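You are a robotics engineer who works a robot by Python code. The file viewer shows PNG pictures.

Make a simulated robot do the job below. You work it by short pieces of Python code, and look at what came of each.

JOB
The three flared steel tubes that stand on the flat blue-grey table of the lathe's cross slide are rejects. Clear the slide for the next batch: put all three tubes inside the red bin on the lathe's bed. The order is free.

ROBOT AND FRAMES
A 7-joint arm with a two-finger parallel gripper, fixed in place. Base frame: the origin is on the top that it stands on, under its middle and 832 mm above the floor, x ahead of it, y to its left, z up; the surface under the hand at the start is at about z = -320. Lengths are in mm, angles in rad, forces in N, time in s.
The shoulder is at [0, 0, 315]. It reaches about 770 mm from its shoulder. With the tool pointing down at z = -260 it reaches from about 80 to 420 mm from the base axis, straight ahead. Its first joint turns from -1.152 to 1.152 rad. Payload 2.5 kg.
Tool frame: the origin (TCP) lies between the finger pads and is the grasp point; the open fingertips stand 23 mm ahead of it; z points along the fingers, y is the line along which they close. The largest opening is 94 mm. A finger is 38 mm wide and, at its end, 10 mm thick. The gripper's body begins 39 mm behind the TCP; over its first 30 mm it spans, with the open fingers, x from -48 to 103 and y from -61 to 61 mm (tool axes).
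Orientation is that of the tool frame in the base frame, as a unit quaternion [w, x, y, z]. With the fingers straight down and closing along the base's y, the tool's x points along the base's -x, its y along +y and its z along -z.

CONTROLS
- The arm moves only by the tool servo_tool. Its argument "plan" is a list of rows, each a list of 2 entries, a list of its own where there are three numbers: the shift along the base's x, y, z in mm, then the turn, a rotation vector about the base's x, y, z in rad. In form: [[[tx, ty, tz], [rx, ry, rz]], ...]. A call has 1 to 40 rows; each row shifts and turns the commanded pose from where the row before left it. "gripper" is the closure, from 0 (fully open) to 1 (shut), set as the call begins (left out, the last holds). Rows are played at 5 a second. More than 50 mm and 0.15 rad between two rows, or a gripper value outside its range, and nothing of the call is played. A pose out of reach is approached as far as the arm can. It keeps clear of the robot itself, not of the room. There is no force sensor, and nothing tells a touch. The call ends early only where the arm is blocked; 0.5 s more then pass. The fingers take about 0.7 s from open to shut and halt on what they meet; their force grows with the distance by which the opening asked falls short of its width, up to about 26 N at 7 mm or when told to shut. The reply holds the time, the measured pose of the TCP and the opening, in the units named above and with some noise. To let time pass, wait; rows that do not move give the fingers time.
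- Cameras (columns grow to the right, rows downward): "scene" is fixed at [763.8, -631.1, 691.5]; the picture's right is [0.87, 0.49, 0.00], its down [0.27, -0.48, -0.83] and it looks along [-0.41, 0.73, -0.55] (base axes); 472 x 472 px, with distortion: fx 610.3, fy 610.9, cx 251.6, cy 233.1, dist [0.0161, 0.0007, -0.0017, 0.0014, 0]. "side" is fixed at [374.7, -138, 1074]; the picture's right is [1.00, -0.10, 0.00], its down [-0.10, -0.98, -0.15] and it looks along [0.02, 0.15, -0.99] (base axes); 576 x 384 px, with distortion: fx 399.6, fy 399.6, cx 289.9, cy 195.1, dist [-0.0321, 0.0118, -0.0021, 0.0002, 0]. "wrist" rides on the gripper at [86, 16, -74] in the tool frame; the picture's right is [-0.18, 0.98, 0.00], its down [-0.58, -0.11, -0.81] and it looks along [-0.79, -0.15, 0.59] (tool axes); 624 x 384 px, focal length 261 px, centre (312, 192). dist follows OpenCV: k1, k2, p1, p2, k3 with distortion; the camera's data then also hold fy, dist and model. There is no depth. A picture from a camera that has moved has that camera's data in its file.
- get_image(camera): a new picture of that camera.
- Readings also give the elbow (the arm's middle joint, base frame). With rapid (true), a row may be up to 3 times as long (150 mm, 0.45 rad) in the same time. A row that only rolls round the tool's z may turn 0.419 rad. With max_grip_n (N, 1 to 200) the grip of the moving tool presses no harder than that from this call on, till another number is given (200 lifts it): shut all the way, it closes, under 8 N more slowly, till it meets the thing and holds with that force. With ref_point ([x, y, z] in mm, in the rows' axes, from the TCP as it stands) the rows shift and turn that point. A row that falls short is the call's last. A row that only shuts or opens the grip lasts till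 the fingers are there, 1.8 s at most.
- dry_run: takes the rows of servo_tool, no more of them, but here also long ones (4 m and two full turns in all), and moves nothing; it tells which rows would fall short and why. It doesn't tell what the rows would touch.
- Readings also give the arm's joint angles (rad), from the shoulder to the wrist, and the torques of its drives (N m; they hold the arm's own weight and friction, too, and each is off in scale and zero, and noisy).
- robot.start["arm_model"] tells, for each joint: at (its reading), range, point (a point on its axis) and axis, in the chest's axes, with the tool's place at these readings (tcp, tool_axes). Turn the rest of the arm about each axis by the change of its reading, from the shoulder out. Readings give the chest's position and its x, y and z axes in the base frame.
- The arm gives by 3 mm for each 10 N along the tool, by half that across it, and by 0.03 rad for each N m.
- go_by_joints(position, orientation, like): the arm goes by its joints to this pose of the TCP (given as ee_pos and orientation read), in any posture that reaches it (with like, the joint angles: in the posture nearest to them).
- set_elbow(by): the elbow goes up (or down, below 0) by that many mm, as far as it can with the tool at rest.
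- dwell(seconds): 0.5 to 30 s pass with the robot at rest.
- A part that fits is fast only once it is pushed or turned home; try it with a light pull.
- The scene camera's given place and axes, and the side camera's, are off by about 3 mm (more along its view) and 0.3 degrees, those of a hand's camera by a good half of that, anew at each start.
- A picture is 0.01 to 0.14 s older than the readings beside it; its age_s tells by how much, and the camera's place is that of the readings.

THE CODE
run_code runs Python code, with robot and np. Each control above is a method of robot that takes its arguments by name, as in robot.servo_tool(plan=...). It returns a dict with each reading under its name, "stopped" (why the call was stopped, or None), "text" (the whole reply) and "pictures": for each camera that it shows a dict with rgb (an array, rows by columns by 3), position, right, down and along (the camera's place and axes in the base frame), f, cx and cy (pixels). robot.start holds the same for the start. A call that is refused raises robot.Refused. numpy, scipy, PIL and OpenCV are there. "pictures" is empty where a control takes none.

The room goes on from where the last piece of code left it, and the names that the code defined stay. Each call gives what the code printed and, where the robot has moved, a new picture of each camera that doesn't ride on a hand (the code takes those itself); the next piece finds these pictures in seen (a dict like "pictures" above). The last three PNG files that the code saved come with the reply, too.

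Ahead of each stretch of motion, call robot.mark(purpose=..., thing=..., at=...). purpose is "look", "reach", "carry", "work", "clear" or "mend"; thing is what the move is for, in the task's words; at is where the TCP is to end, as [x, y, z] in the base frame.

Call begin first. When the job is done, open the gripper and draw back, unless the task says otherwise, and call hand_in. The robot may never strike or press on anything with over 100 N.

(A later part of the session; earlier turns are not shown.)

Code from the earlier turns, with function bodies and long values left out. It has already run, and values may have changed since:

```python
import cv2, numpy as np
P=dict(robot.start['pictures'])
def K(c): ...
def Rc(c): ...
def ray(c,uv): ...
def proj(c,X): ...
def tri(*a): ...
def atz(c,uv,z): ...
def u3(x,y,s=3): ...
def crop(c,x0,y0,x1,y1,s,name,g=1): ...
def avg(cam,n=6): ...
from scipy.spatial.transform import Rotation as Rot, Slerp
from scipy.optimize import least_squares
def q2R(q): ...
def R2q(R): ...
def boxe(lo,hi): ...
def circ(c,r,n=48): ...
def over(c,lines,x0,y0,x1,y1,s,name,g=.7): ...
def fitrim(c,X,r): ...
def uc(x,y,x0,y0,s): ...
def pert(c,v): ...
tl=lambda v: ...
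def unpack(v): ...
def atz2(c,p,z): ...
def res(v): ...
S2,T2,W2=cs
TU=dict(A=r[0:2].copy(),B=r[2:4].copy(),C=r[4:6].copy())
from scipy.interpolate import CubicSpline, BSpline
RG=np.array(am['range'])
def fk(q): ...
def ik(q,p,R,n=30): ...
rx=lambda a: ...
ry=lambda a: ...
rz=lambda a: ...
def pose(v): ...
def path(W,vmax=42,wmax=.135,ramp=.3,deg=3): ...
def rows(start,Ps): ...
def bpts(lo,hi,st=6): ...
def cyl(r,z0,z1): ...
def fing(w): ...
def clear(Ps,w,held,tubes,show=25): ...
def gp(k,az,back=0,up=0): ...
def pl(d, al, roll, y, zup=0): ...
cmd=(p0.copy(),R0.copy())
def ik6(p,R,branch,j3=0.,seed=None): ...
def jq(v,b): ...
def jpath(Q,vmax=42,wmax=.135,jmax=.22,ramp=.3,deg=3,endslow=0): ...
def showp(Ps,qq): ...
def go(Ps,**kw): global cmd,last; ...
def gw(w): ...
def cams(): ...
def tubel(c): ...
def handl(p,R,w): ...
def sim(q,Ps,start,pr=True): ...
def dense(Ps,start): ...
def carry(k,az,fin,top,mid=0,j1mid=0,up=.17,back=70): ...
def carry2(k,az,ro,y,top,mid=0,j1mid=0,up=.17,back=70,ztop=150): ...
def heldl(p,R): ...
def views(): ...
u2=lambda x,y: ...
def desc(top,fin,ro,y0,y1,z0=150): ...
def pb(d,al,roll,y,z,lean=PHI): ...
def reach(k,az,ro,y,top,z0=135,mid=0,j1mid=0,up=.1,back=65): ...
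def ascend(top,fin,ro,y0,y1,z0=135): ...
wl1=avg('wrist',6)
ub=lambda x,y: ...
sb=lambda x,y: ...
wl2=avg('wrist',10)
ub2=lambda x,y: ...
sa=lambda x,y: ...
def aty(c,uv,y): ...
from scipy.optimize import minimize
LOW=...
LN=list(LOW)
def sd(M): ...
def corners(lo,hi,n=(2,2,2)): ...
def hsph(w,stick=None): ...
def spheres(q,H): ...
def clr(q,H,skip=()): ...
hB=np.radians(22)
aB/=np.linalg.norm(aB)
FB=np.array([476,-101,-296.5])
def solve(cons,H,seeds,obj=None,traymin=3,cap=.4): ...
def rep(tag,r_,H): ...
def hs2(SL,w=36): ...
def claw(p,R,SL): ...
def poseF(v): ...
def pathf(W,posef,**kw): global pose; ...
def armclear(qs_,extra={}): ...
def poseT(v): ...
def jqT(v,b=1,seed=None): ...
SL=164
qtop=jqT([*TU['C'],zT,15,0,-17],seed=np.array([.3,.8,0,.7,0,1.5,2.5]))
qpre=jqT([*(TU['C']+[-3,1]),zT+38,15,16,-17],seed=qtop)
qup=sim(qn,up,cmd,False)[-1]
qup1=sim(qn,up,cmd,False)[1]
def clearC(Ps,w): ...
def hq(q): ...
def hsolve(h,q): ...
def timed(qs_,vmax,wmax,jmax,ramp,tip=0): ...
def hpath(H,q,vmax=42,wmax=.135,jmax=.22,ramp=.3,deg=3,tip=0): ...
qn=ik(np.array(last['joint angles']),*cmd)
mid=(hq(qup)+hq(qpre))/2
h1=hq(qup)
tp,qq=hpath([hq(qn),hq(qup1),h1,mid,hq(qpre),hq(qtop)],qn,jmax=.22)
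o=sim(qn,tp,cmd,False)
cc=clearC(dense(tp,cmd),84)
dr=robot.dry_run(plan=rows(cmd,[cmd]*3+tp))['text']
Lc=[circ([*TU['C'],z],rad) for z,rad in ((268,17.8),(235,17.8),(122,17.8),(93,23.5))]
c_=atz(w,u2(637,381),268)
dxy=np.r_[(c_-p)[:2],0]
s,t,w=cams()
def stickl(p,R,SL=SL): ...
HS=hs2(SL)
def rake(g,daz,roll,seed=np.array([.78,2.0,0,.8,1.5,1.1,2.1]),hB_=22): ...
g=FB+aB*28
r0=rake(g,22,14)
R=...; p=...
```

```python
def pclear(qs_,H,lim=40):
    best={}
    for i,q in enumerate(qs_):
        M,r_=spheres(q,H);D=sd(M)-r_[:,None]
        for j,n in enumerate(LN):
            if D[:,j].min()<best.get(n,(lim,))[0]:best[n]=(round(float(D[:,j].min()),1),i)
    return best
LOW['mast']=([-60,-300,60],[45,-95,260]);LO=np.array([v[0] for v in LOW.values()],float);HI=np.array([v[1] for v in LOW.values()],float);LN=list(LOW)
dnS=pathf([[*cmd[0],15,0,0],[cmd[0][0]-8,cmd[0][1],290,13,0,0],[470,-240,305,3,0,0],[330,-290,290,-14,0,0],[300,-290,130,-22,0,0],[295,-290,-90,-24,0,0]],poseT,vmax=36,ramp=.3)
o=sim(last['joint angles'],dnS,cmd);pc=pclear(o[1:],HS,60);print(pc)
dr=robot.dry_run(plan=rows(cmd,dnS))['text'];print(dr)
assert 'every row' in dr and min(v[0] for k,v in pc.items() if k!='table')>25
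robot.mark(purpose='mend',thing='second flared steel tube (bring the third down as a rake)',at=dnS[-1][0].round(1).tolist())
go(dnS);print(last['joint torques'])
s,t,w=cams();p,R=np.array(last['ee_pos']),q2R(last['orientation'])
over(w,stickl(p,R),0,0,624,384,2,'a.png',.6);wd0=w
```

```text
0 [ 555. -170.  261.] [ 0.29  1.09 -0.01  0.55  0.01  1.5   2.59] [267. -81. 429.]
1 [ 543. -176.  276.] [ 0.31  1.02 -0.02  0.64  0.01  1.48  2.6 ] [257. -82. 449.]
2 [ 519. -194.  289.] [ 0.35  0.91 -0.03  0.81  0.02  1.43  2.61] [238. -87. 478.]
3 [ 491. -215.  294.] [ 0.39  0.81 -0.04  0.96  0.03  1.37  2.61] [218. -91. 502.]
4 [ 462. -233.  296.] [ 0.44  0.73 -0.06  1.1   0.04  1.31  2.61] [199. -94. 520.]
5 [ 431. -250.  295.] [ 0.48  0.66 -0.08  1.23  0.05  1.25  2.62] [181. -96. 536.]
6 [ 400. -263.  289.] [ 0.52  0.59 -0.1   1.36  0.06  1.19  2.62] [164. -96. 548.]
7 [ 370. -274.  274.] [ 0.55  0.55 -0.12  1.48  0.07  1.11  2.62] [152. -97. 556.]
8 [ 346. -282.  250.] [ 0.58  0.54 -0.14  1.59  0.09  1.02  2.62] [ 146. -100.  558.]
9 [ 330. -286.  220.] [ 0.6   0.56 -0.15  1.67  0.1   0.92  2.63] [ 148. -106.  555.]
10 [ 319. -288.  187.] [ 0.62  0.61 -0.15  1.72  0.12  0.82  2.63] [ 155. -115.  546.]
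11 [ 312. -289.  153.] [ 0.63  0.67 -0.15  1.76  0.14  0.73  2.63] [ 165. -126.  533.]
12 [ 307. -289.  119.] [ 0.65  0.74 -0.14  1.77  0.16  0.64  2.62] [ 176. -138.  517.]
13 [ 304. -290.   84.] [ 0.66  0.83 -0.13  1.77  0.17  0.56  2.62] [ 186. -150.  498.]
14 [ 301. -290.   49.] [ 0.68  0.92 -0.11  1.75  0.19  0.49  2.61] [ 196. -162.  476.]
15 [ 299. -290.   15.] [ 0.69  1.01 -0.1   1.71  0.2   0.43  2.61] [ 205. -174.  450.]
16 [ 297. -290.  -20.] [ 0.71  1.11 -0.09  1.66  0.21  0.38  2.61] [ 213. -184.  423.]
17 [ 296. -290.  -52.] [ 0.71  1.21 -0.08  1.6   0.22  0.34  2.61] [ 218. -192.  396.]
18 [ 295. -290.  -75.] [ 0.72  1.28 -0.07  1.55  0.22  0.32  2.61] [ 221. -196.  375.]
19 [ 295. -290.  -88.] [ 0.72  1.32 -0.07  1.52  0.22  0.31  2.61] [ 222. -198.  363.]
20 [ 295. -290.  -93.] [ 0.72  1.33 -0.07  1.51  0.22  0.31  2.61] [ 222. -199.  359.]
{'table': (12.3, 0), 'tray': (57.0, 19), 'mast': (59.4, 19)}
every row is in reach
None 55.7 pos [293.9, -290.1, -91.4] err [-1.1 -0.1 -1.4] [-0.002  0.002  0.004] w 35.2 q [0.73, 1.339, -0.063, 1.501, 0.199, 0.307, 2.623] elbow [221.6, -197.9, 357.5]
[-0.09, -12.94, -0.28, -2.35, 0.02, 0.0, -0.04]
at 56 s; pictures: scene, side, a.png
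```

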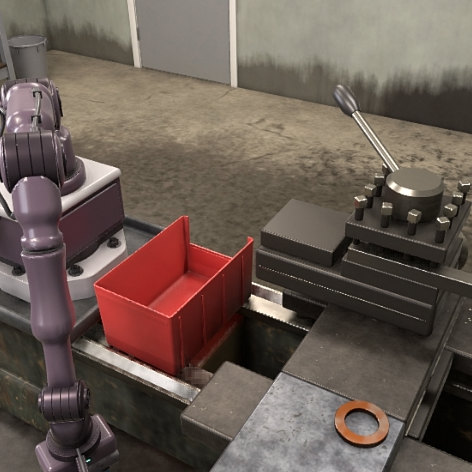

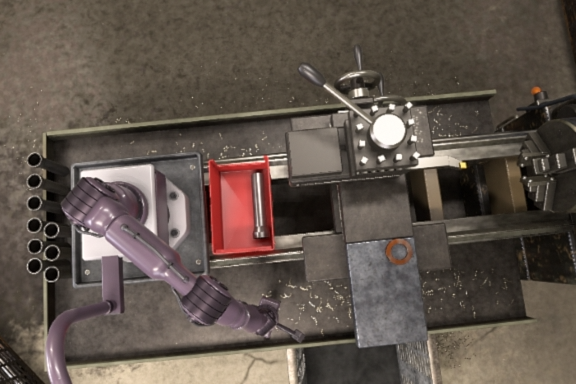

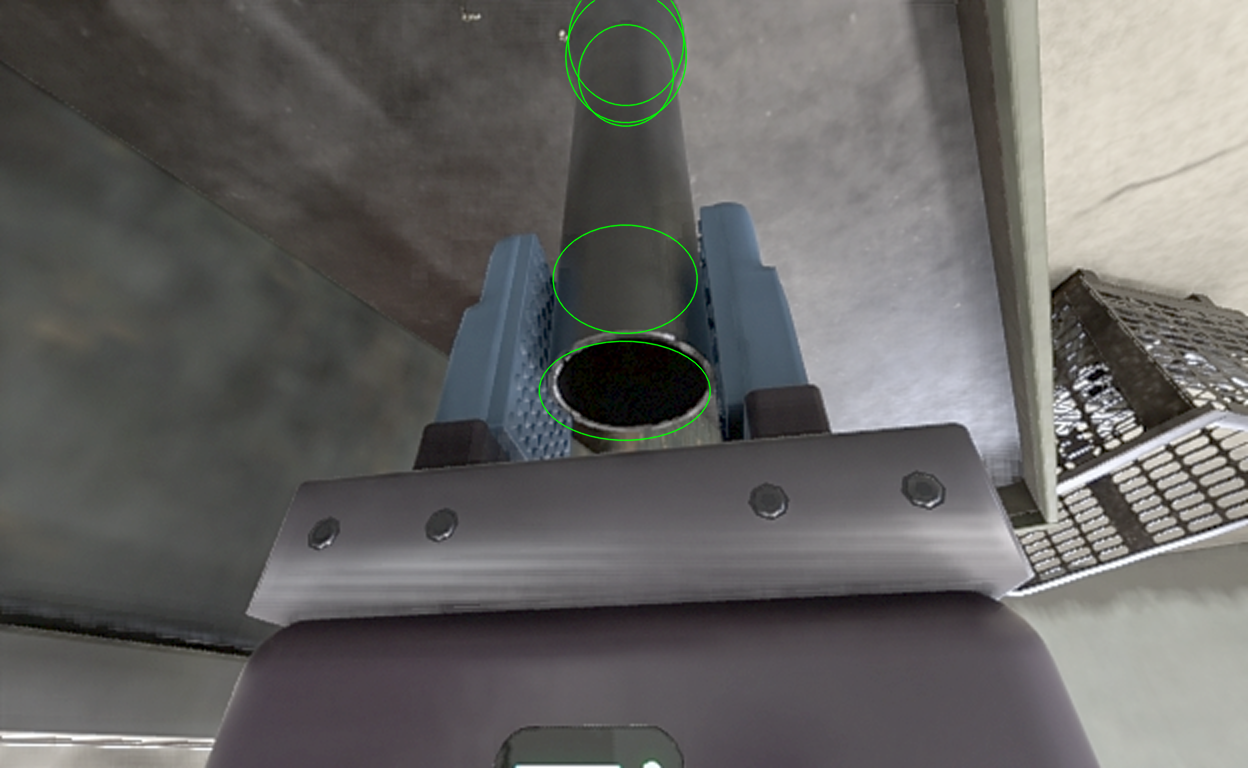

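```python
def avg(cam,n=6):
    ps=[robot.get_image(camera=cam)['pictures'][cam] for _ in range(n)]
    c=dict(ps[-1]);c['rgb']=np.mean([p['rgb'] for p in ps],0).round().astype(np.uint8)
    for k in ('position','right','down','along'):c[k]=np.mean([p[k] for p in ps],0)
    c['sd']=np.std([p['position'] for p in ps],0)
    return c
wd0=avg('wrist',8);print(wd0['sd'])
def yz(c,uv):o_,d_=ray(c,uv);return o_[1:],d_[1:]
def lineyz(a,b):
    t_=np.linalg.solve(np.c_[a[1],-b[1]],b[0]-a[0]);return (a[0]+a[1]*t_[0]).round(1)
for pw in ((0,62),(220,205),(440,349)):
    print('bed edge',[lineyz(yz(wd0,u2(*pw)),yz(S2,sa(*ps))) for ps in ((435,630),(1190,1030))])
print('tray wall foot',[lineyz(yz(wd0,u2(*pw)),yz(T2,u3(700,1040))) for pw in ((962,60),(1010,400))],[atz(wd0,u2(*pw),-320) for pw in ((962,60),(1010,400))])
print('rim',[lineyz(yz(wd0,u2(*pw)),yz(T2,u3(700,1058))) for pw in ((1040,20),(1055,450))])
g=FB+aB*28;g[2]=-279
d=np.array([np.cos(np.radians(42)),np.sin(np.radians(42)),0])
rb=solve([('eq',lambda p,R:np.r_[(claw(p,R,SL)-(g-d*75+[0,0,4]))/100,R[2,0]+.89*np.sin(np.radians(8)),np.radians(43)-np.arctan2(R[1,2],R[0,2])])],HS,[r0.x[:7]],obj=lambda q:3*max(0,q[1]-1.98))
rep('back',rb,HS);qb=rb.x[:7]
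qn=ik(np.array(last['joint angles']),*cmd)
h0,h3=hq(qn),hq(qb);h1=h0*.67+h3*.33;h2=h0*.33+h3*.67
h1[:3]=[300,-290,-125];h2[:3]=[295,-260,-175];h1[4]=1.0;h1[6]=2.35;h2[4]=1.3;h2[6]=2.1;h1[5]=.4;h2[5]=.8
tl_,qq=hpath([h0,h1,h2,h3],qn,vmax=25,wmax=.1,jmax=.2,tip=SL)
o=sim(qn,tl_,cmd)
print(pclear(o,HS,45));print([np.round([R[2,0],R[2,1]],2).tolist() for p,R in tl_])
print(robot.dry_run(plan=rows(cmd,tl_))['text'])
```

```text
[0. 0. 0.]
bed edge [array([-133.1, -200.7]), array([-137.8, -196.6])]
bed edge [array([-131.8, -203. ]), array([-136.5, -198.8])]
bed edge [array([-130.2, -205.8]), array([-135. , -201.5])]
tray wall foot [array([-409.5, -279.3]), array([-415.4, -309.8])] [array([ 167.2, -420.1, -320. ]), array([-215.3, -418. , -320. ])]
rim [array([-414.3, -212.4]), array([-414.8, -214.7])]
back clear 23.5 [ 0.57  1.98 -0.6   0.9   1.98  1.41  2.15] tcp [ 355. -226. -166.] W [ 250. -324.  -73.] z [ 0.61  0.57 -0.54] y [-0.49 -0.26 -0.83] {'bedwall': 23.5, 'bin': 24.4, 'mast': 23.5}
0 [ 295. -290.  -95.] [ 0.73  1.34 -0.06  1.5   0.21  0.31  2.64] [ 221. -200.  357.]
1 [ 296. -289. -102.] [ 0.74  1.37 -0.06  1.47  0.24  0.33  2.67] [ 220. -203.  349.]
2 [ 297. -287. -112.] [ 0.76  1.4  -0.04  1.43  0.27  0.35  2.71] [ 217. -207.  339.]
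3 [ 298. -283. -124.] [ 0.79  1.44 -0.02  1.39  0.3   0.38  2.72] [ 212. -213.  326.]
4 [ 301. -278. -136.] [0.83 1.49 0.03 1.34 0.32 0.41 2.72] [ 204. -222.  312.]
5 [ 304. -271. -146.] [0.89 1.54 0.08 1.29 0.35 0.45 2.7 ] [ 192. -231.  298.]
6 [ 308. -264. -154.] [0.94 1.58 0.14 1.24 0.36 0.48 2.67] [ 179. -240.  285.]
7 [ 313. -258. -160.] [1.   1.63 0.2  1.2  0.38 0.52 2.63] [ 167. -247.  271.]
8 [ 319. -252. -164.] [1.05 1.67 0.25 1.17 0.4  0.55 2.59] [ 154. -253.  258.]
9 [ 325. -246. -167.] [1.09 1.72 0.31 1.13 0.42 0.59 2.55] [ 142. -256.  245.]
10 [ 332. -240. -168.] [1.13 1.77 0.36 1.09 0.43 0.63 2.51] [ 131. -258.  231.]
11 [ 339. -235. -169.] [1.17 1.82 0.41 1.05 0.45 0.68 2.47] [ 121. -258.  217.]
12 [ 346. -231. -169.] [1.2  1.87 0.46 1.   0.46 0.73 2.43] [ 113. -256.  203.]
13 [ 352. -227. -168.] [1.22 1.92 0.5  0.95 0.48 0.78 2.39] [ 108. -252.  190.]
14 [ 356. -225. -168.] [1.22 1.95 0.53 0.92 0.48 0.82 2.38] [ 105. -249.  182.]
15 [ 357. -224. -168.] [1.22 1.96 0.53 0.9  0.48 0.83 2.37] [ 104. -248.  180.]
{'tray': (2.8, 7), 'mast': (-34.8, 15), 'bedwall': (23.5, 15)}
[[-0.0, -0.01], [-0.01, -0.02], [-0.02, -0.05], [-0.03, -0.1], [-0.06, -0.16], [-0.08, -0.24], [-0.09, -0.31], [-0.1, -0.39], [-0.11, -0.47], [-0.12, -0.54], [-0.13, -0.61], [-0.13, -0.68], [-0.13, -0.74], [-0.13, -0.79], [-0.12, -0.82], [-0.12, -0.83]]
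every row is in reach
at 56 s; pictures: scene, side
```

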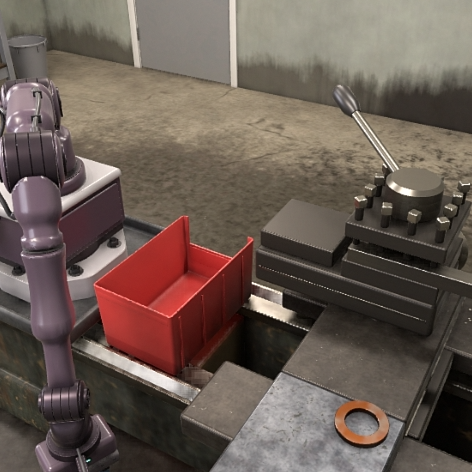

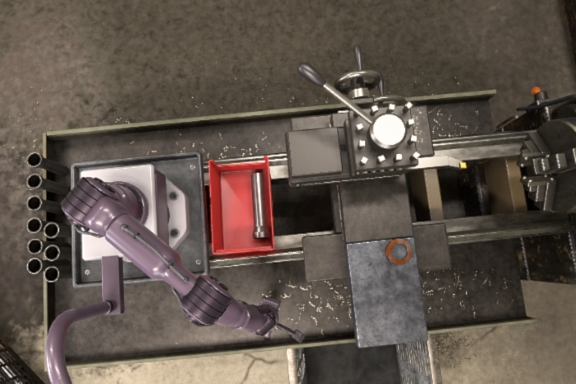

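```python
print('mast',[atz(T2,u3(*p),150) for p in ((370,935),(305,815),(330,915))])
LOW['mast']=([-70,-300,60],[5,-95,260]);LOW['bedwall2']=([-200,-134,-201],[900,-92,-22]);LOW['trayrim']=([-300,-428,-330],[1200,-404,-212])
LO=np.array([v[0] for v in LOW.values()],float);HI=np.array([v[1] for v in LOW.values()],float);LN=list(LOW)
def poseR(v):
    # claw point, stick azimuth, depression, roll
    x,y,z,az,el,ro=v
    Rb=np.array([[0,0,1],[-1,0,0],[0,-1,0]],float)   # columns: x_tool=-Y, y_tool=-Z, z_tool=+X
    R=rz(az)@ry(el)@rx(ro)@Rb
    return np.array([x,y,z])-claw(np.zeros(3),R,SL),R
seedR=np.array([.85,2.0,0,.8,1.45,1.15,2.1])
def jqR(v,j3=0):return ik6(*poseR(v),1,j3,seedR)
for v in ([502,-90.5,-279,40,26.5,12],[502,-90.5,-279,38,25.5,12],[502,-90.5,-279,42,28,12],[502,-90.5,-271,38,24.5,12],[460,-130,-274,40,26.5,8],[440,-150,-270,40,28,8],[420,-170,-265,40,30,8]):
    q=jqR(v);print(v,None if q is None else (q.round(2),poseR(v)[1][2,0].round(2),clr(q,HS)))
vb=[425,-165,-268,40,28,8];qb=jqR(vb)
o=np.linspace(qn,qb,21);print(pclear(o,HS,60));print([np.round(fk(q)[1][2,:2],2).tolist() for q in o[::2]]);print([claw(*fk(q)[:2],SL).round().tolist() for q in o[1::2]])
```

```text
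mast [array([ -14.4, -227.2,  150. ]), array([ -61.4, -133.1,  150. ]), array([ -44.4, -209.8,  150. ])]
[502, -90.5, -279, 40, 26.5, 12] (array([0.78, 2.02, 0.  , 0.75, 1.48, 1.11, 2.2 ]), np.float64(-0.19), {'bedwall': 1.6, 'bin': 28.9, 'tray': 44.7, 'bedwall2': -3.8})
[502, -90.5, -279, 38, 25.5, 12] (array([0.78, 2.02, 0.  , 0.79, 1.53, 1.11, 2.15]), np.float64(-0.19), {'bedwall': 1.4, 'bin': 29.4, 'tray': 44.7, 'mast': 44.7, 'bedwall2': -3.5})
[502, -90.5, -279, 42, 28, 12] (array([0.77, 2.01, 0.  , 0.73, 1.42, 1.1 , 2.24]), np.float64(-0.18), {'bedwall': -0.1, 'bin': 30.6, 'tray': 44.8, 'bedwall2': -4.6})
[502, -90.5, -271, 38, 24.5, 12] (array([0.79, 2.  , 0.  , 0.81, 1.54, 1.13, 2.14]), np.float64(-0.19), {'bedwall': -3.1, 'bin': 34.4, 'rib2': 40.4, 'mast': 44.9, 'bedwall2': -7.9})
[460, -130, -274, 40, 26.5, 8] (array([0.92, 2.  , 0.  , 0.78, 1.35, 1.16, 2.11]), np.float64(-0.12), {'bedwall': 21.2, 'mast': 31.9, 'bedwall2': 16.8})
[440, -150, -270, 40, 28, 8] (array([0.98, 1.95, 0.  , 0.83, 1.29, 1.15, 2.1 ]), np.float64(-0.12), {'bedwall': 29.3, 'trayrim': 40.1, 'mast': 27.5, 'bedwall2': 20.7})
[420, -170, -265, 40, 30, 8] (array([1.04, 1.89, 0.  , 0.9 , 1.23, 1.14, 2.1 ]), np.float64(-0.12), {'bedwall': 32.5, 'trayrim': 42.9, 'mast': 23.4, 'bedwall2': 27.6})
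{'tray': (7.9, 10), 'mast': (21.6, 20), 'bedwall': (33.2, 20), 'bedwall2': (26.9, 20), 'trayrim': (33.9, 20)}
[[-0.0, -0.0], [-0.05, -0.08], [-0.09, -0.16], [-0.13, -0.25], [-0.16, -0.35], [-0.18, -0.44], [-0.19, -0.54], [-0.19, -0.64], [-0.18, -0.72], [-0.15, -0.81], [-0.12, -0.87]]
[[294.0, -304.0, -264.0], [288.0, -282.0, -281.0], [287.0, -259.0, -294.0], [293.0, -235.0, -305.0], [305.0, -212.0, -311.0], [321.0, -192.0, -313.0], [342.0, -176.0, -311.0], [365.0, -166.0, -304.0], [390.0, -161.0, -293.0], [414.0, -162.0, -277.0]]
at 56 s; pictures: none, as the robot has not moved
```

```python
def tipz(Ps):return [claw(p,R,SL).round().tolist() for p,R in Ps]
v1=[335,-280,-258,45,76,3]
for j3 in (-.3,-.45):
    q1=ik6(*poseR(v1),1,j3,np.array([.4,1.4,j3,1.4,1.3,.5,1.8]));print(q1.round(2),poseR(v1)[0].round(),pclear(np.linspace(qn,q1,11),HS,60),[np.round(fk(q)[1][2,:2],2).tolist() for q in np.linspace(qn,q1,5)])
    tl_=pathf([v1,[375,-245,-272,44,58,5],[410,-190,-274,41,38,7],vb],poseR,vmax=22,wmax=.1)
    o=sim(q1,tl_,poseR(v1),j3==-.45);print(o[-1].round(2),pclear(o,HS,45))
```

```text
[ 0.61  1.42 -0.3   1.38  1.09  0.62  2.33] [ 323. -292.  -93.] {'tray': (52.6, 5)} [[-0.0, -0.0], [-0.03, -0.04], [-0.05, -0.1], [-0.04, -0.16], [-0.01, -0.24]]
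[1.05 1.95 0.02 0.81 1.21 1.17 2.12] {'mast': (20.6, 10), 'bedwall': (33.2, 10), 'bedwall2': (26.9, 10), 'trayrim': (33.9, 10)}
[ 0.51  1.46 -0.45  1.38  1.28  0.72  2.26] [ 323. -292.  -93.] {'tray': (49.6, 5)} [[-0.0, -0.0], [-0.06, -0.04], [-0.08, -0.09], [-0.07, -0.16], [-0.01, -0.24]]
0 [ 324. -291.  -98.] [ 0.53  1.47 -0.43  1.36  1.29  0.74  2.24] [ 253. -163.  320.]
1 [ 325. -291. -104.] [ 0.59  1.49 -0.4   1.33  1.32  0.78  2.2 ] [ 244. -177.  313.]
2 [ 325. -289. -111.] [ 0.65  1.52 -0.36  1.29  1.34  0.84  2.16] [ 233. -190.  303.]
3 [ 325. -286. -118.] [ 0.71  1.56 -0.32  1.25  1.36  0.89  2.13] [ 222. -202.  292.]
4 [ 325. -282. -126.] [ 0.76  1.61 -0.29  1.2   1.37  0.94  2.11] [ 211. -211.  278.]
5 [ 325. -278. -134.] [ 0.81  1.66 -0.25  1.14  1.38  1.    2.09] [ 200. -219.  262.]
6 [ 324. -272. -143.] [ 0.85  1.72 -0.22  1.08  1.39  1.06  2.08] [ 188. -224.  244.]
7 [ 324. -265. -153.] [ 0.89  1.79 -0.19  1.01  1.4   1.12  2.07] [ 176. -227.  224.]
8 [ 324. -257. -162.] [ 0.93  1.87 -0.16  0.92  1.4   1.18  2.08] [ 164. -226.  202.]
9 [ 324. -251. -169.] [ 0.95  1.93 -0.14  0.84  1.41  1.23  2.09] [ 154. -223.  184.]
10 [ 325. -249. -172.] [ 0.96  1.95 -0.14  0.81  1.41  1.25  2.1 ] [ 151. -221.  178.]
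[ 0.96  1.95 -0.14  0.81  1.41  1.25  2.1 ] {'mast': (28.6, 10), 'bedwall': (33.2, 10), 'bedwall2': (26.9, 10), 'trayrim': (33.9, 10)}
at 56 s; pictures: none, as the robot has not moved
```

```python
def gj(P,q):
    global cmd,last
    last=robot.go_by_joints(position=[float(x) for x in P[0]],orientation=[float(x) for x in R2q(P[1])],like=[float(x) for x in q]);cmd=P
    print(last['stopped'],last['clock'],'err',(np.array(last['ee_pos'])-cmd[0]).round(1),Rot.from_matrix(q2R(last['orientation'])@cmd[1].T).as_rotvec().round(3),'w',last['width'],'q',last['joint angles'])
q1=ik6(*poseR(v1),1,-.36,np.array([.4,1.4,-.36,1.4,1.3,.5,1.8]));print(q1.round(2))
robot.mark(purpose='mend',thing='second flared steel tube (point the rake under the bed)',at=poseR(vb)[0].round(1).tolist())
gj(poseR(v1),q1)
o=sim(last['joint angles'],tl_,cmd,False);pc=pclear(o,HS,45);print(o[-1].round(2),pc)
dr=robot.dry_run(plan=rows(cmd,tl_))['text'];print(dr)
assert 'every row' in dr and min(v[0] for v in pc.values())>18 and np.linalg.norm(np.array(last['ee_pos'])-cmd[0])<5
go(tl_);print(last['joint torques'])
s,t,w=cams();p,R=np.array(last['ee_pos']),q2R(last['orientation'])
def lying(F,a):
    a=np.array(a)/np.linalg.norm(a);u=np.cross(a,[0,0,1]);u/=np.linalg.norm(u);Rl=np.c_[u,np.cross(a,u),a]
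    return [circ([0,0,z],rad)@Rl.T+F for z,rad in ((0,23.5),(15,23.5),(29,17.8),(175,17.8))]
EDG=[np.array([[300,-143,-188],[520,-143,-188.]]),np.array([[300,-134,-201],[520,-134,-201.]])]
over(w,stickl(p,R)+lying(FB,aB)+EDG,0,0,624,384,2,'a.png',.6);wr1=w
crop(w,180,0,480,150,5,'b.png',.5)
```

```text
[ 0.57  1.44 -0.36  1.38  1.17  0.66  2.3 ]
None 57.5 err [ 0.   0.3 -0.2] [-0.001  0.001  0.006] w 35.2 q [0.581, 1.435, -0.344, 1.375, 1.152, 0.644, 2.302]
[ 1.02  1.95 -0.03  0.81  1.27  1.19  2.11] {'mast': (23.1, 10), 'bedwall': (33.2, 10), 'bedwall2': (26.9, 10), 'trayrim': (33.9, 10)}
every row is in reach
None 60.2 pos [323.6, -252.1, -169.2] err [ 1.1 -1.1  1.1] [-0.002  0.006  0.002] w 35.2 q [0.983, 1.951, -0.094, 0.808, 1.346, 1.222, 2.108] elbow [149.3, -229.1, 176.9]
[0.28, -12.1, 1.17, -2.67, 0.52, 1.6, -0.01]
at 60 s; pictures: scene, side, a.png, b.png
```

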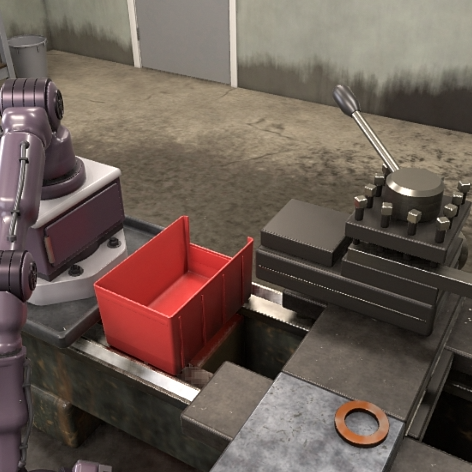

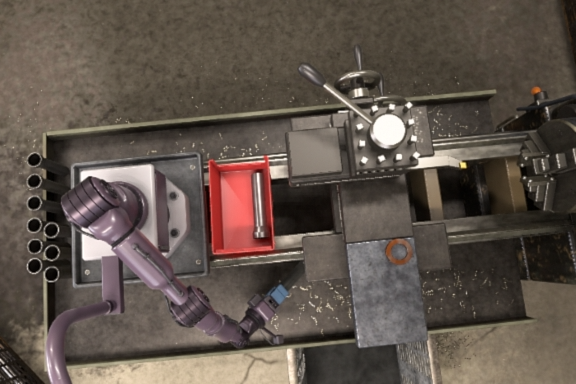

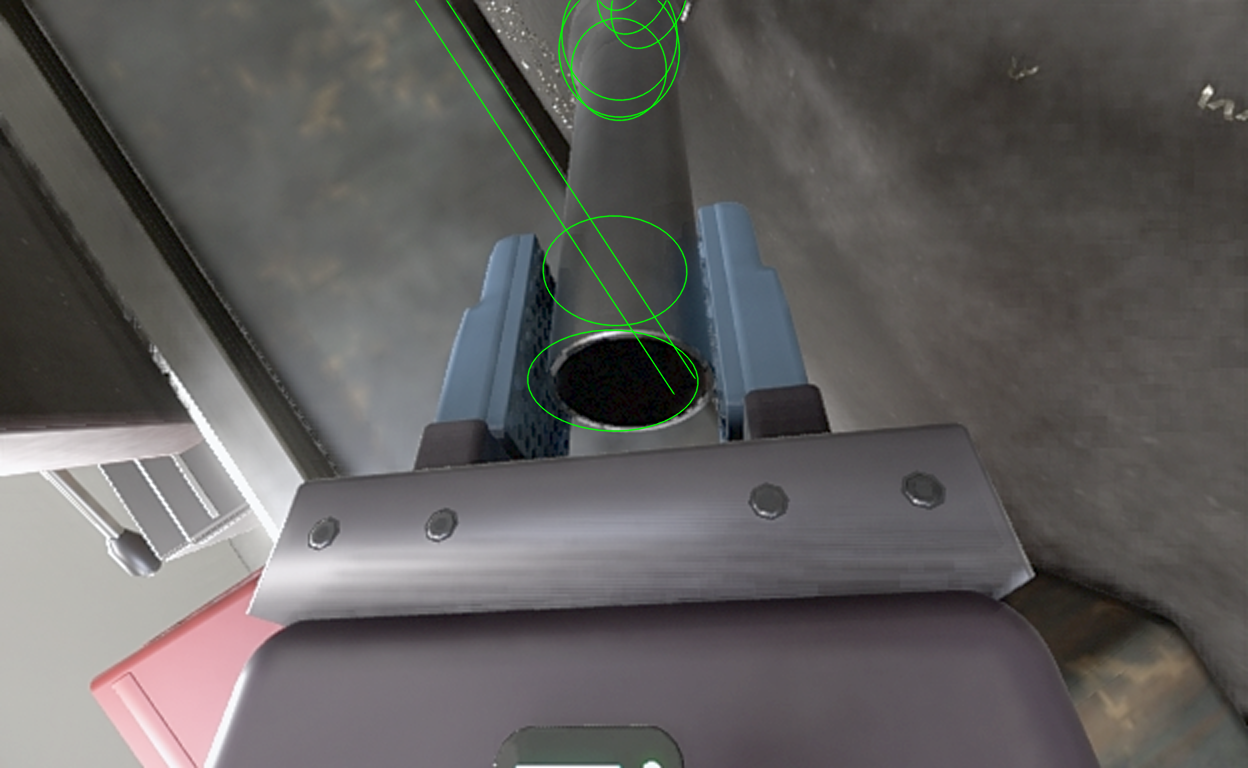

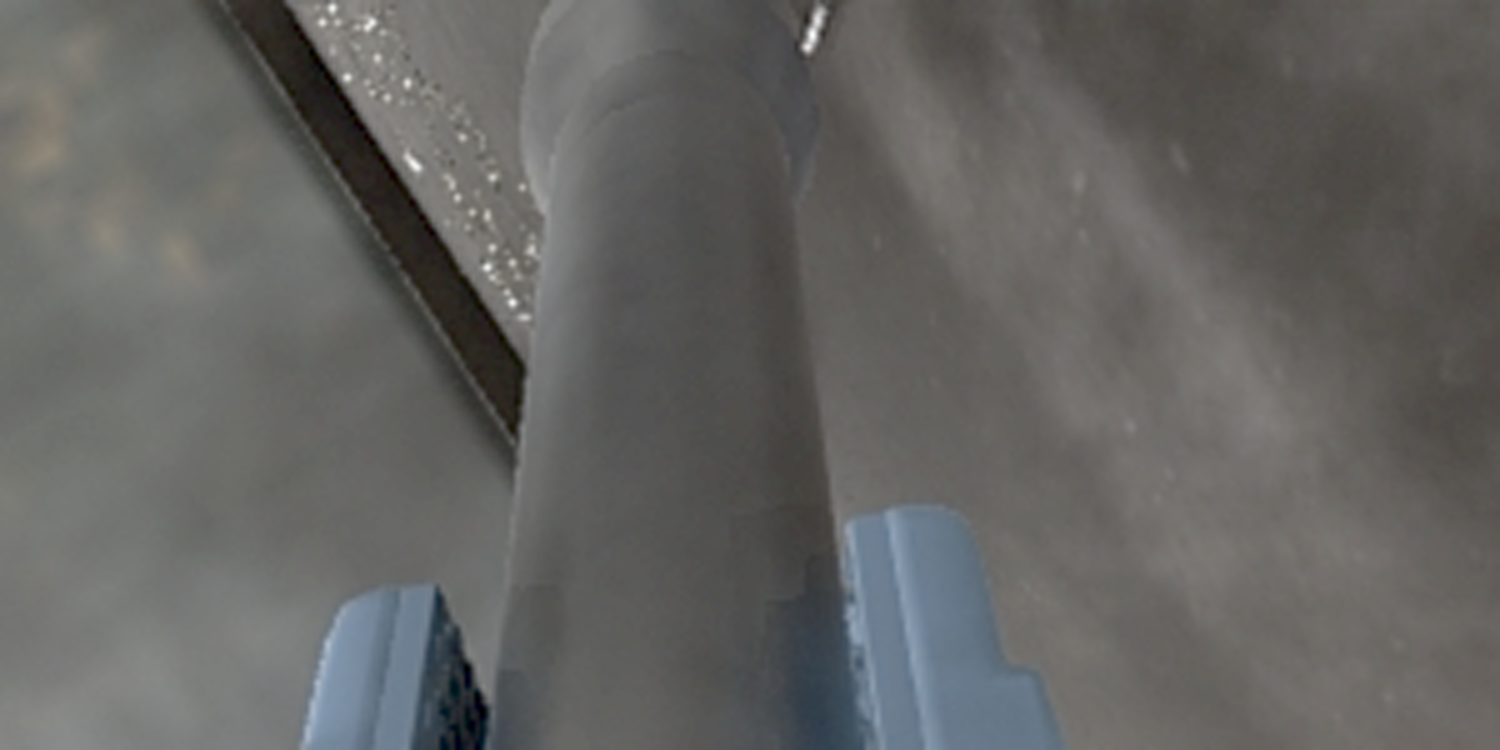

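```python
LOW['bedwall']=([-200,-135,-201],[900,-97,-22]);LOW.pop('bedwall2');LOW['mast']=([-70,-240,100],[5,-95,215])
LO=np.array([v[0] for v in LOW.values()],float);HI=np.array([v[1] for v in LOW.values()],float);LN=list(LOW)
def hs2(SL,w=35.5):
    M,r_=hsph(w);return np.vstack([M,np.linspace([0,0,20],[0,0,SL-32],29),[[0,0,SL-15]]]),np.r_[r_,[17.8]*29,23.5]
HS=hs2(SL)
def solve(cons,H,seeds,obj=None,traymin=3,cap=.4,j2m=2.045):
    best=None;ti=LN.index('tray')
    def cc(v):
        M,r_=spheres(v[:7],H);D=sd(M)-r_[:,None];return np.r_[(np.delete(D,ti,1).min(1)-v[7]*100)/100,(D[:,ti].min()-traymin)/100]
    for s in seeds:
        b=[(lo+.03,hi-.03) for lo,hi in RG];b[3]=(.3,2.5);b[1]=(-1,j2m)
        r_=minimize(lambda v:-v[7]+(obj(v[:7]) if obj else 0),np.r_[s,0],method='SLSQP',bounds=b+[(-1,cap)],constraints=[{'type':'ineq','fun':cc}]+[{'type':t_,'fun':(lambda v,f=f:f(*fk(v[:7])[:2]))} for t_,f in cons],options=dict(maxiter=100))
        if r_.success and (best is None or r_.fun<best.fun):best=r_
    return best
lB=np.array([-np.sin(hB),np.cos(hB),0])
def which(q):
    M,r_=spheres(q,HS);D=sd(M)[:,LN.index('bedwall')]-r_;p,R=fk(q)[:2];n=len(M)-30
    return 'shaft',D[n:].min().round(1),'hand',D[:n].min().round(1),'az',np.degrees(np.arctan2(R[1,2],R[0,2])).round(),'el',np.degrees(np.arcsin(-R[2,2])).round(1)
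for tag,g in (('shoulder',FB+aB*28+[0,0,18.5]),('band',FB+aB*5+[0,0,23.5]),('band+3',FB+aB*5+[0,0,26.5])):
    r_=solve([('eq',lambda p,R:np.r_[(claw(p,R,SL)-g)/100,R[2,0]+.89*np.sin(np.radians(10))])],HS,[seedR]);rep(tag,r_,HS);print(which(r_.x[:7]))
for s_,lat,ro in ((-3,50,10),(-3,50,30),(-3,50,-20),(-8,46,30)):
    g=FB+aB*s_+lB*lat
    r_=solve([('eq',lambda p,R:np.r_[(p+R[:,2]*SL-g)/100,R[2,0]+.85*np.sin(np.radians(ro))])],HS,[seedR],traymin=-9);rep((s_,lat,ro),r_,HS);print(which(r_.x[:7]))
```

```text
shoulder clear -2.3 [ 0.79  2.04 -0.    0.75  1.53  1.13  2.12] tcp [ 392. -176. -190.] W [ 268. -271. -119.] z [ 0.72  0.56 -0.41] y [-0.43 -0.11 -0.9 ] {'bedwall': -2.3, 'bin': 23.7, 'mast': 44.9}
('shaft', np.float64(-2.3), 'hand', np.float64(11.9), 'az', np.float64(38.0), 'el', np.float64(24.4))
band clear 0.8 [ 0.86  2.04 -0.    0.81  1.53  1.18  2.04] tcp [ 365. -184. -190.] W [ 237. -277. -127.] z [ 0.75  0.55 -0.37] y [-0.39 -0.08 -0.92] {'bedwall': 0.8, 'bin': 36.2, 'mast': 37.9}
('shaft', np.float64(0.8), 'hand', np.float64(20.4), 'az', np.float64(36.0), 'el', np.float64(21.9))
band+3 clear -0.8 [ 0.87  2.04 -0.    0.8   1.51  1.19  2.06] tcp [ 366. -186. -188.] W [ 239. -282. -125.] z [ 0.74  0.56 -0.37] y [-0.39 -0.09 -0.92] {'bedwall': -0.8, 'bin': 36.6, 'mast': 37.7}
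('shaft', np.float64(-0.8), 'hand', np.float64(22.2), 'az', np.float64(37.0), 'el', np.float64(21.6))
(-3, 50, 10) clear -2.3 [ 0.73  2.04 -0.    0.57  1.05  1.1   2.34] tcp [ 389. -168. -196.] W [ 321. -285.  -92.] z [ 0.4   0.68 -0.61] y [-0.46 -0.43 -0.78] {'bedwall': -2.3, 'bin': 14.6, 'tray': 9.3}
('shaft', np.float64(0.6), 'hand', np.float64(-2.3), 'az', np.float64(60.0), 'el', np.float64(37.7))
(-3, 50, 30) clear 1.8 [ 0.74  2.04 -0.    0.6   1.09  1.1   2.69] tcp [ 385. -167. -199.] W [ 312. -284.  -97.] z [ 0.42  0.68 -0.6 ] y [-0.72 -0.15 -0.68] {'bedwall': 1.8, 'bin': 16.3, 'tray': 9.1}
('shaft', np.float64(1.8), 'hand', np.float64(1.8), 'az', np.float64(58.0), 'el', np.float64(36.6))
(-3, 50, -20) clear -3.0 [ 0.69  2.04 -0.    0.5   0.97  1.12  1.83] tcp [ 399. -168. -190.] W [ 342. -285.  -79.] z [ 0.34  0.68 -0.65] y [ 0.08 -0.71 -0.7 ] {'bedwall': -3.0, 'bin': 10.6, 'tray': 9.8}
('shaft', np.float64(-2.9), 'hand', np.float64(-3.0), 'az', np.float64(64.0), 'el', np.float64(40.4))
(-8, 46, 30) clear 6.7 [ 0.77  2.04 -0.    0.64  1.14  1.1   2.63] tcp [ 375. -171. -202.] W [ 295. -286. -104.] z [ 0.47  0.67 -0.57] y [-0.71 -0.11 -0.7 ] {'bedwall': 6.7, 'bin': 20.9, 'tray': 8.9}
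('shaft', np.float64(6.7), 'hand', np.float64(6.7), 'az', np.float64(55.0), 'el', np.float64(35.1))
at 60 s; pictures: none, as the robot has not moved
```

```python
vl=[447,-183,-268,35,31,6];q=jqR(vl);print(q.round(2),clr(q,HS))
lk=pathf([vb,vl],poseR,vmax=15)
o=sim(last['joint angles'],lk,cmd,False);pc=pclear(o,HS,45);print(o[-1].round(2),pc)
dr=robot.dry_run(plan=rows(cmd,lk))['text'];print(dr)
assert 'every row' in dr and min(v[0] for v in pc.values())>18
robot.mark(purpose='mend',thing='second flared steel tube (see its mouth past the rake)',at=lk[-1][0].round(1).tolist())
go(lk);print(last['joint torques'])
w=avg('wrist',8);wr2=w
CT=np.array([86,16,-74.]);
def handfrom(w):
    Rw=Rc(w).T;R=Rw@RCT.T;return w['position']-R@CT,R
RCT=np.mean([q2R(robot.start['orientation']).T@Rc(P['wrist']).T],0)
p,R=handfrom(w);print(p,np.array(last['ee_pos']))
over(w,stickl(p,R)+lying(FB,aB)+EDG[1:],200,0,420,130,6,'a.png',.5);crop(w,200,0,420,130,6,'b.png',.5);crop(w,0,0,624,384,2,'c.png',.6)
```

```text
[0.99 1.88 0.   0.9  1.34 1.08 2.08] {'bedwall': 38.8, 'mast': 39.5}
[ 0.96  1.88 -0.06  0.9   1.41  1.11  2.07] {'bedwall': (30.4, 0), 'trayrim': (37.7, 0), 'mast': (36.3, 0)}
every row is in reach
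None 61.0 pos [341.3, -256.3, -164.4] err [-0.5  0.4 -1. ] [ 0.006  0.    -0.002] w 35.2 q [0.962, 1.887, -0.056, 0.902, 1.405, 1.114, 2.075] elbow [155.5, -229.1, 193.5]
[0.37, -12.42, 1.35, -2.83, 0.58, 1.53, -0.04]
[ 340.78  -257.984 -164.279] [ 341.3 -256.3 -164.4]
at 61 s; pictures: scene, side, a.png, b.png, c.png
```

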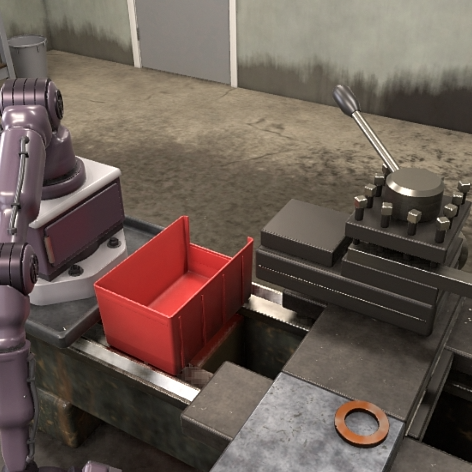

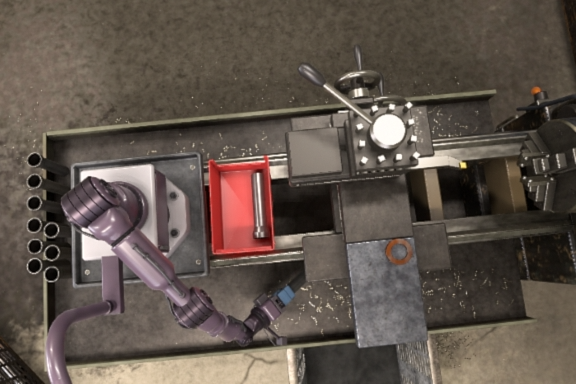

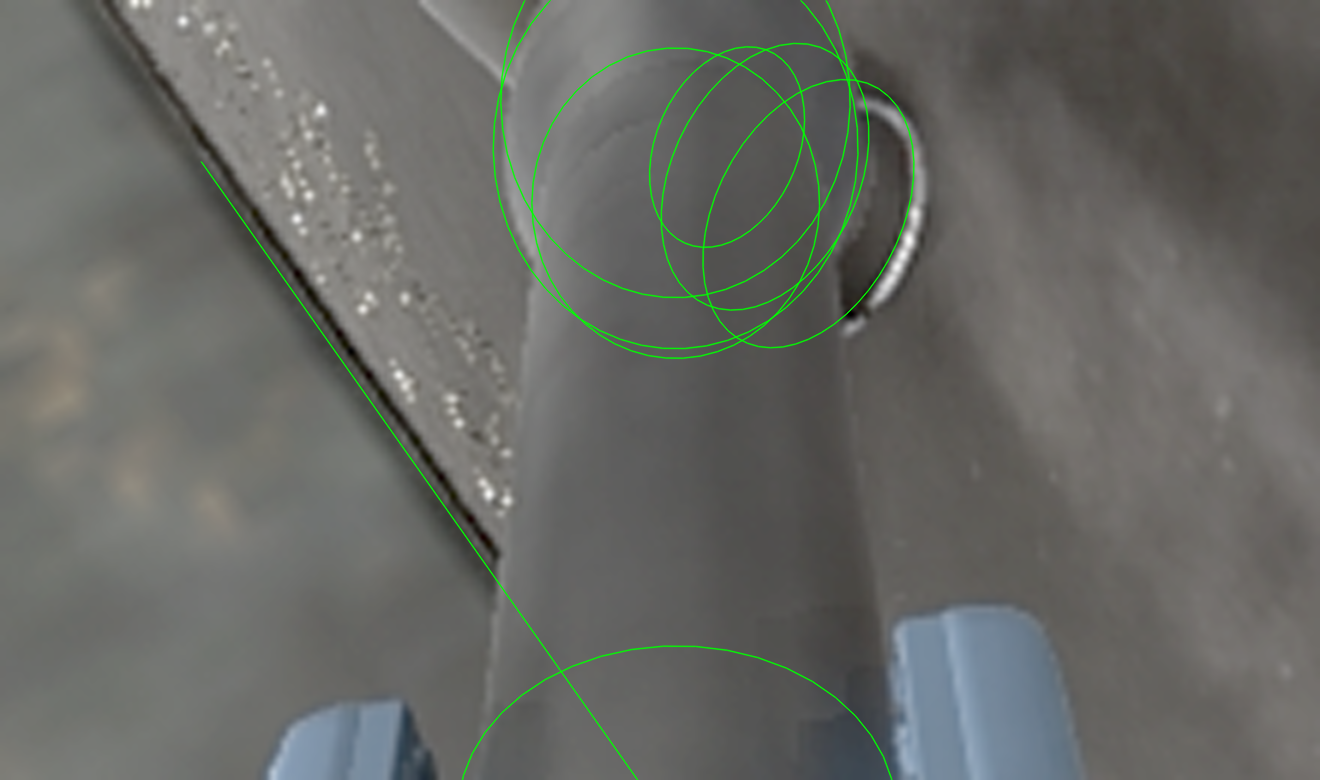

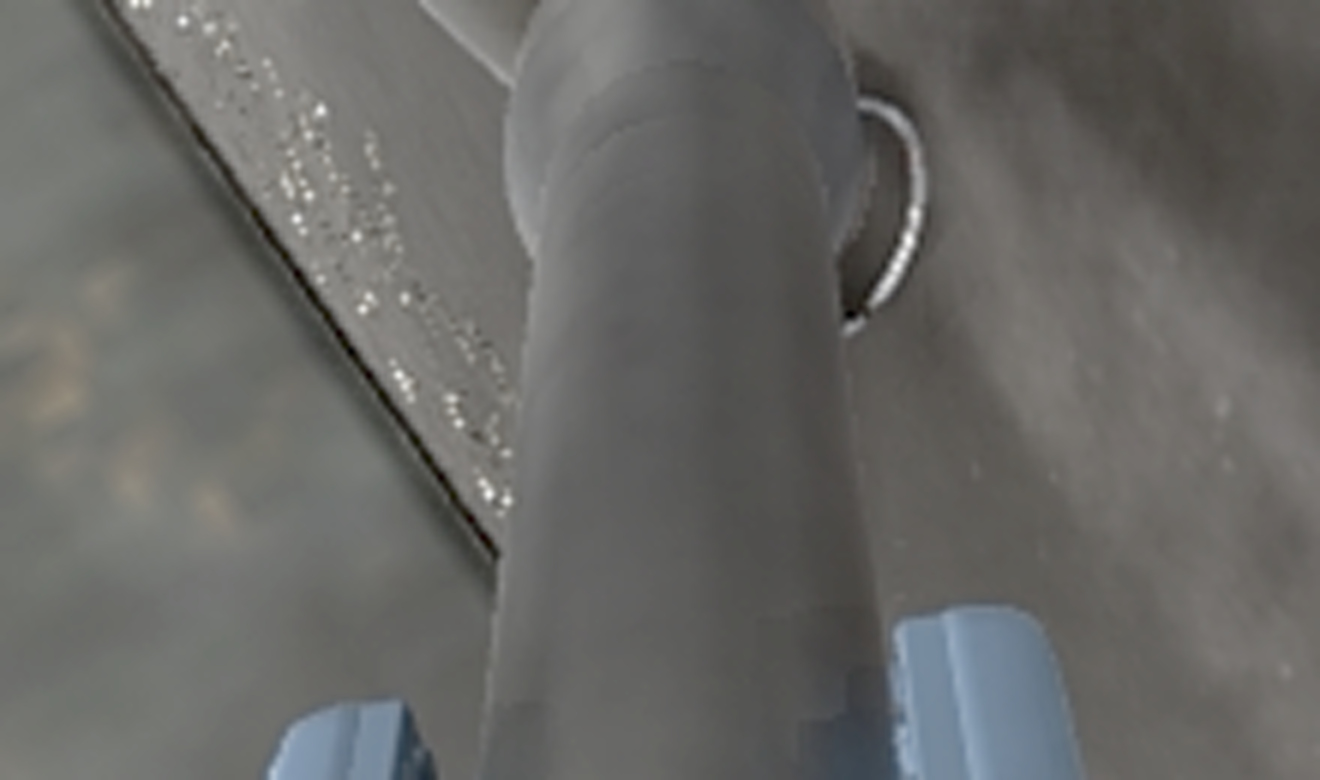

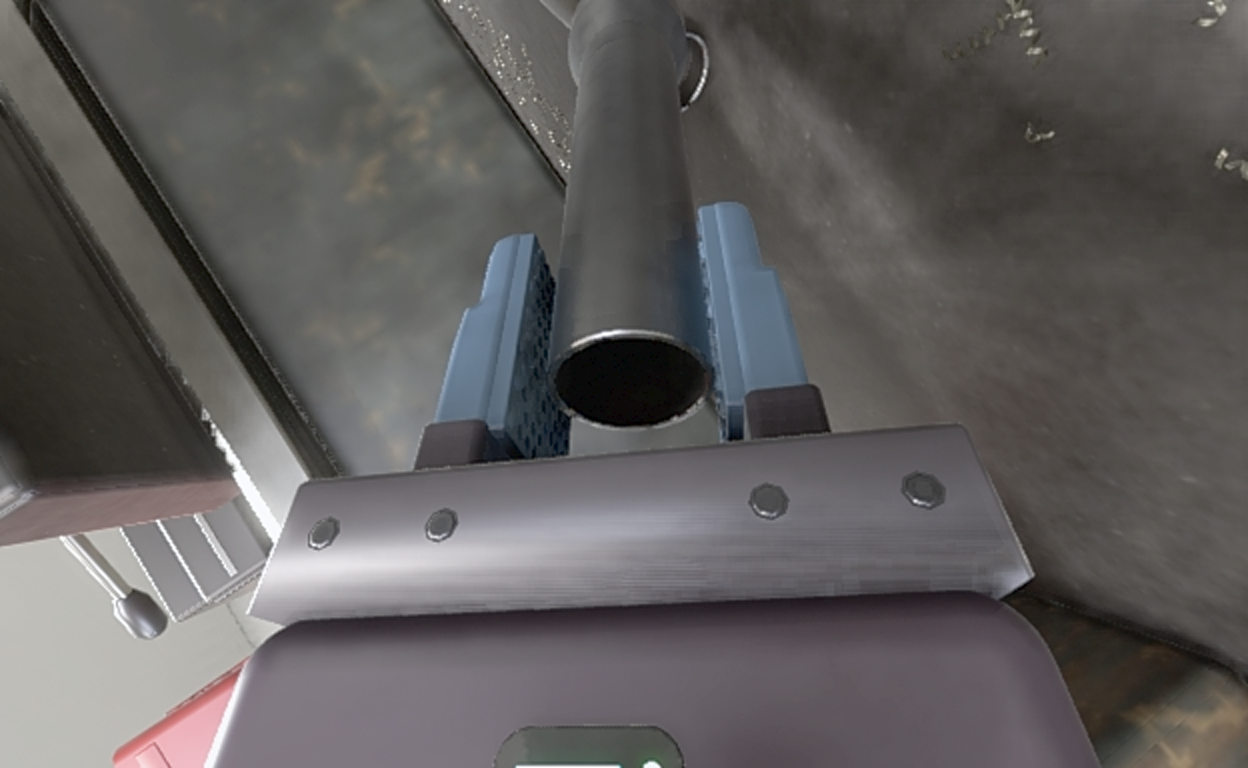

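```python
def fixw(w):
    d=dict(w);d['position']=w['position']-1.6*Rc(w)[0]-.7*Rc(w)[1];return d
ua=lambda x,y:uc(x,y,200,0,6)
arc=[(fixw(wr2),[ua(*p) for p in ((865,101),(897,115),(915,150),(919,190),(912,230),(895,272),(874,303),(850,329))]),
(fixw(wl2),[ub2(*p) for p in ((543,445),(558,500),(575,525),(604,575))]),
(fixw(wl1),[uc(*p,360,90,14) for p in ((425,470),(455,555),(490,620),(528,700))])]
def mouth(v,n=360):
    t_=np.linspace(0,2*np.pi,n);return v[:3]+22.5*(np.outer(np.cos(t_),lB)+np.outer(np.sin(t_),np.cross(aB,lB)))
def rs(v):
    o=[]
    for j,(c,ps) in enumerate(arc):
        Q=proj(c,mouth(v)[:180] if j else mouth(v));o+=[np.linalg.norm(Q-p_,axis=1).min() for p_ in ps]
    o+=[((atz(fixw(wl2),ub2(630,392),v[2]-1)+atz(fixw(wl2),ub2(685,512),v[2]-1))/2-v[:3])@lB]
    return np.array(o)
f=least_squares(rs,FB+[-1,0,0],diff_step=1e-3);print(f.x,f.fun.round(1))
FB=f.x.copy()
def redge(p,R):
    z=R[:,2];d=np.cross(z,[0,0,1.]);d/=np.linalg.norm(d);return p+z*SL+23.5*d
for s_,lat,ro in ((5,28,15),(5,28,22),(-8,30,18),(10,0,15),(14,-25,12)):
    g=FB+aB*s_+lB*lat;g[2]=FB[2]+1
    r_=solve([('eq',lambda p,R:np.r_[(redge(p,R)-g)/100,R[2,0]+.82*np.sin(np.radians(ro))])],HS,[seedR],traymin=-9,j2m=2.04);rep((s_,lat,ro),r_,HS);print(which(r_.x[:7]))
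```

```text
[ 472.918 -101.866 -294.961] [0.5 0.5 0.2 0.4 0.5 0.4 0.5 0.3 1.1 1.4 1.  0.3 0.6 0.7 0.6 0.3 1.1]
(5, 28, 15) clear 4.9 [ 0.76  2.04 -0.    0.61  1.08  1.11  2.38] tcp [ 377. -174. -197.] W [ 304. -291.  -97.] z [ 0.43  0.69 -0.59] y [-0.52 -0.34 -0.78] {'bedwall': 4.9, 'bin': 21.2, 'tray': 11.4}
('shaft', np.float64(4.9), 'hand', np.float64(4.9), 'az', np.float64(58.0), 'el', np.float64(36.1))
(5, 28, 22) clear 5.5 [ 0.77  2.04 -0.    0.64  1.11  1.11  2.47] tcp [ 374. -173. -199.] W [ 296. -289. -101.] z [ 0.45  0.68 -0.58] y [-0.61 -0.24 -0.76] {'bedwall': 5.5, 'bin': 22.5, 'tray': 11.2}
('shaft', np.float64(5.5), 'hand', np.float64(5.5), 'az', np.float64(57.0), 'el', np.float64(35.2))
(-8, 30, 18) clear 9.0 [ 0.81  2.04 -0.    0.66  1.1   1.12  2.37] tcp [ 361. -177. -201.] W [ 283. -295. -104.] z [ 0.45  0.69 -0.57] y [-0.55 -0.28 -0.78] {'bedwall': 9.0, 'bin': 27.3, 'tray': 11.0, 'mast': 43.8}
('shaft', np.float64(9.0), 'hand', np.float64(9.0), 'az', np.float64(57.0), 'el', np.float64(34.5))
(10, 0, 15) clear 16.4 [ 0.81  2.04 -0.    0.69  1.25  1.07  2.3 ] tcp [ 373. -184. -203.] W [ 278. -289. -109.] z [ 0.56  0.62 -0.55] y [-0.55 -0.23 -0.81] {'bedwall': 16.4, 'bin': 27.4, 'tray': 10.8, 'mast': 43.7}
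('shaft', np.float64(16.4), 'hand', np.float64(16.9), 'az', np.float64(48.0), 'el', np.float64(33.6))
(14, -25, 12) clear 26.1 [ 0.81  2.04 -0.    0.66  1.28  1.04  2.3 ] tcp [ 382. -197. -201.] W [ 281. -296. -105.] z [ 0.59  0.58 -0.56] y [-0.54 -0.24 -0.81] {'bedwall': 26.1, 'bin': 28.3, 'tray': 11.0, 'mast': 43.2}
('shaft', np.float64(26.1), 'hand', np.float64(30.6), 'az', np.float64(44.0), 'el', np.float64(34.4))
at 61 s; pictures: none, as the robot has not moved
```

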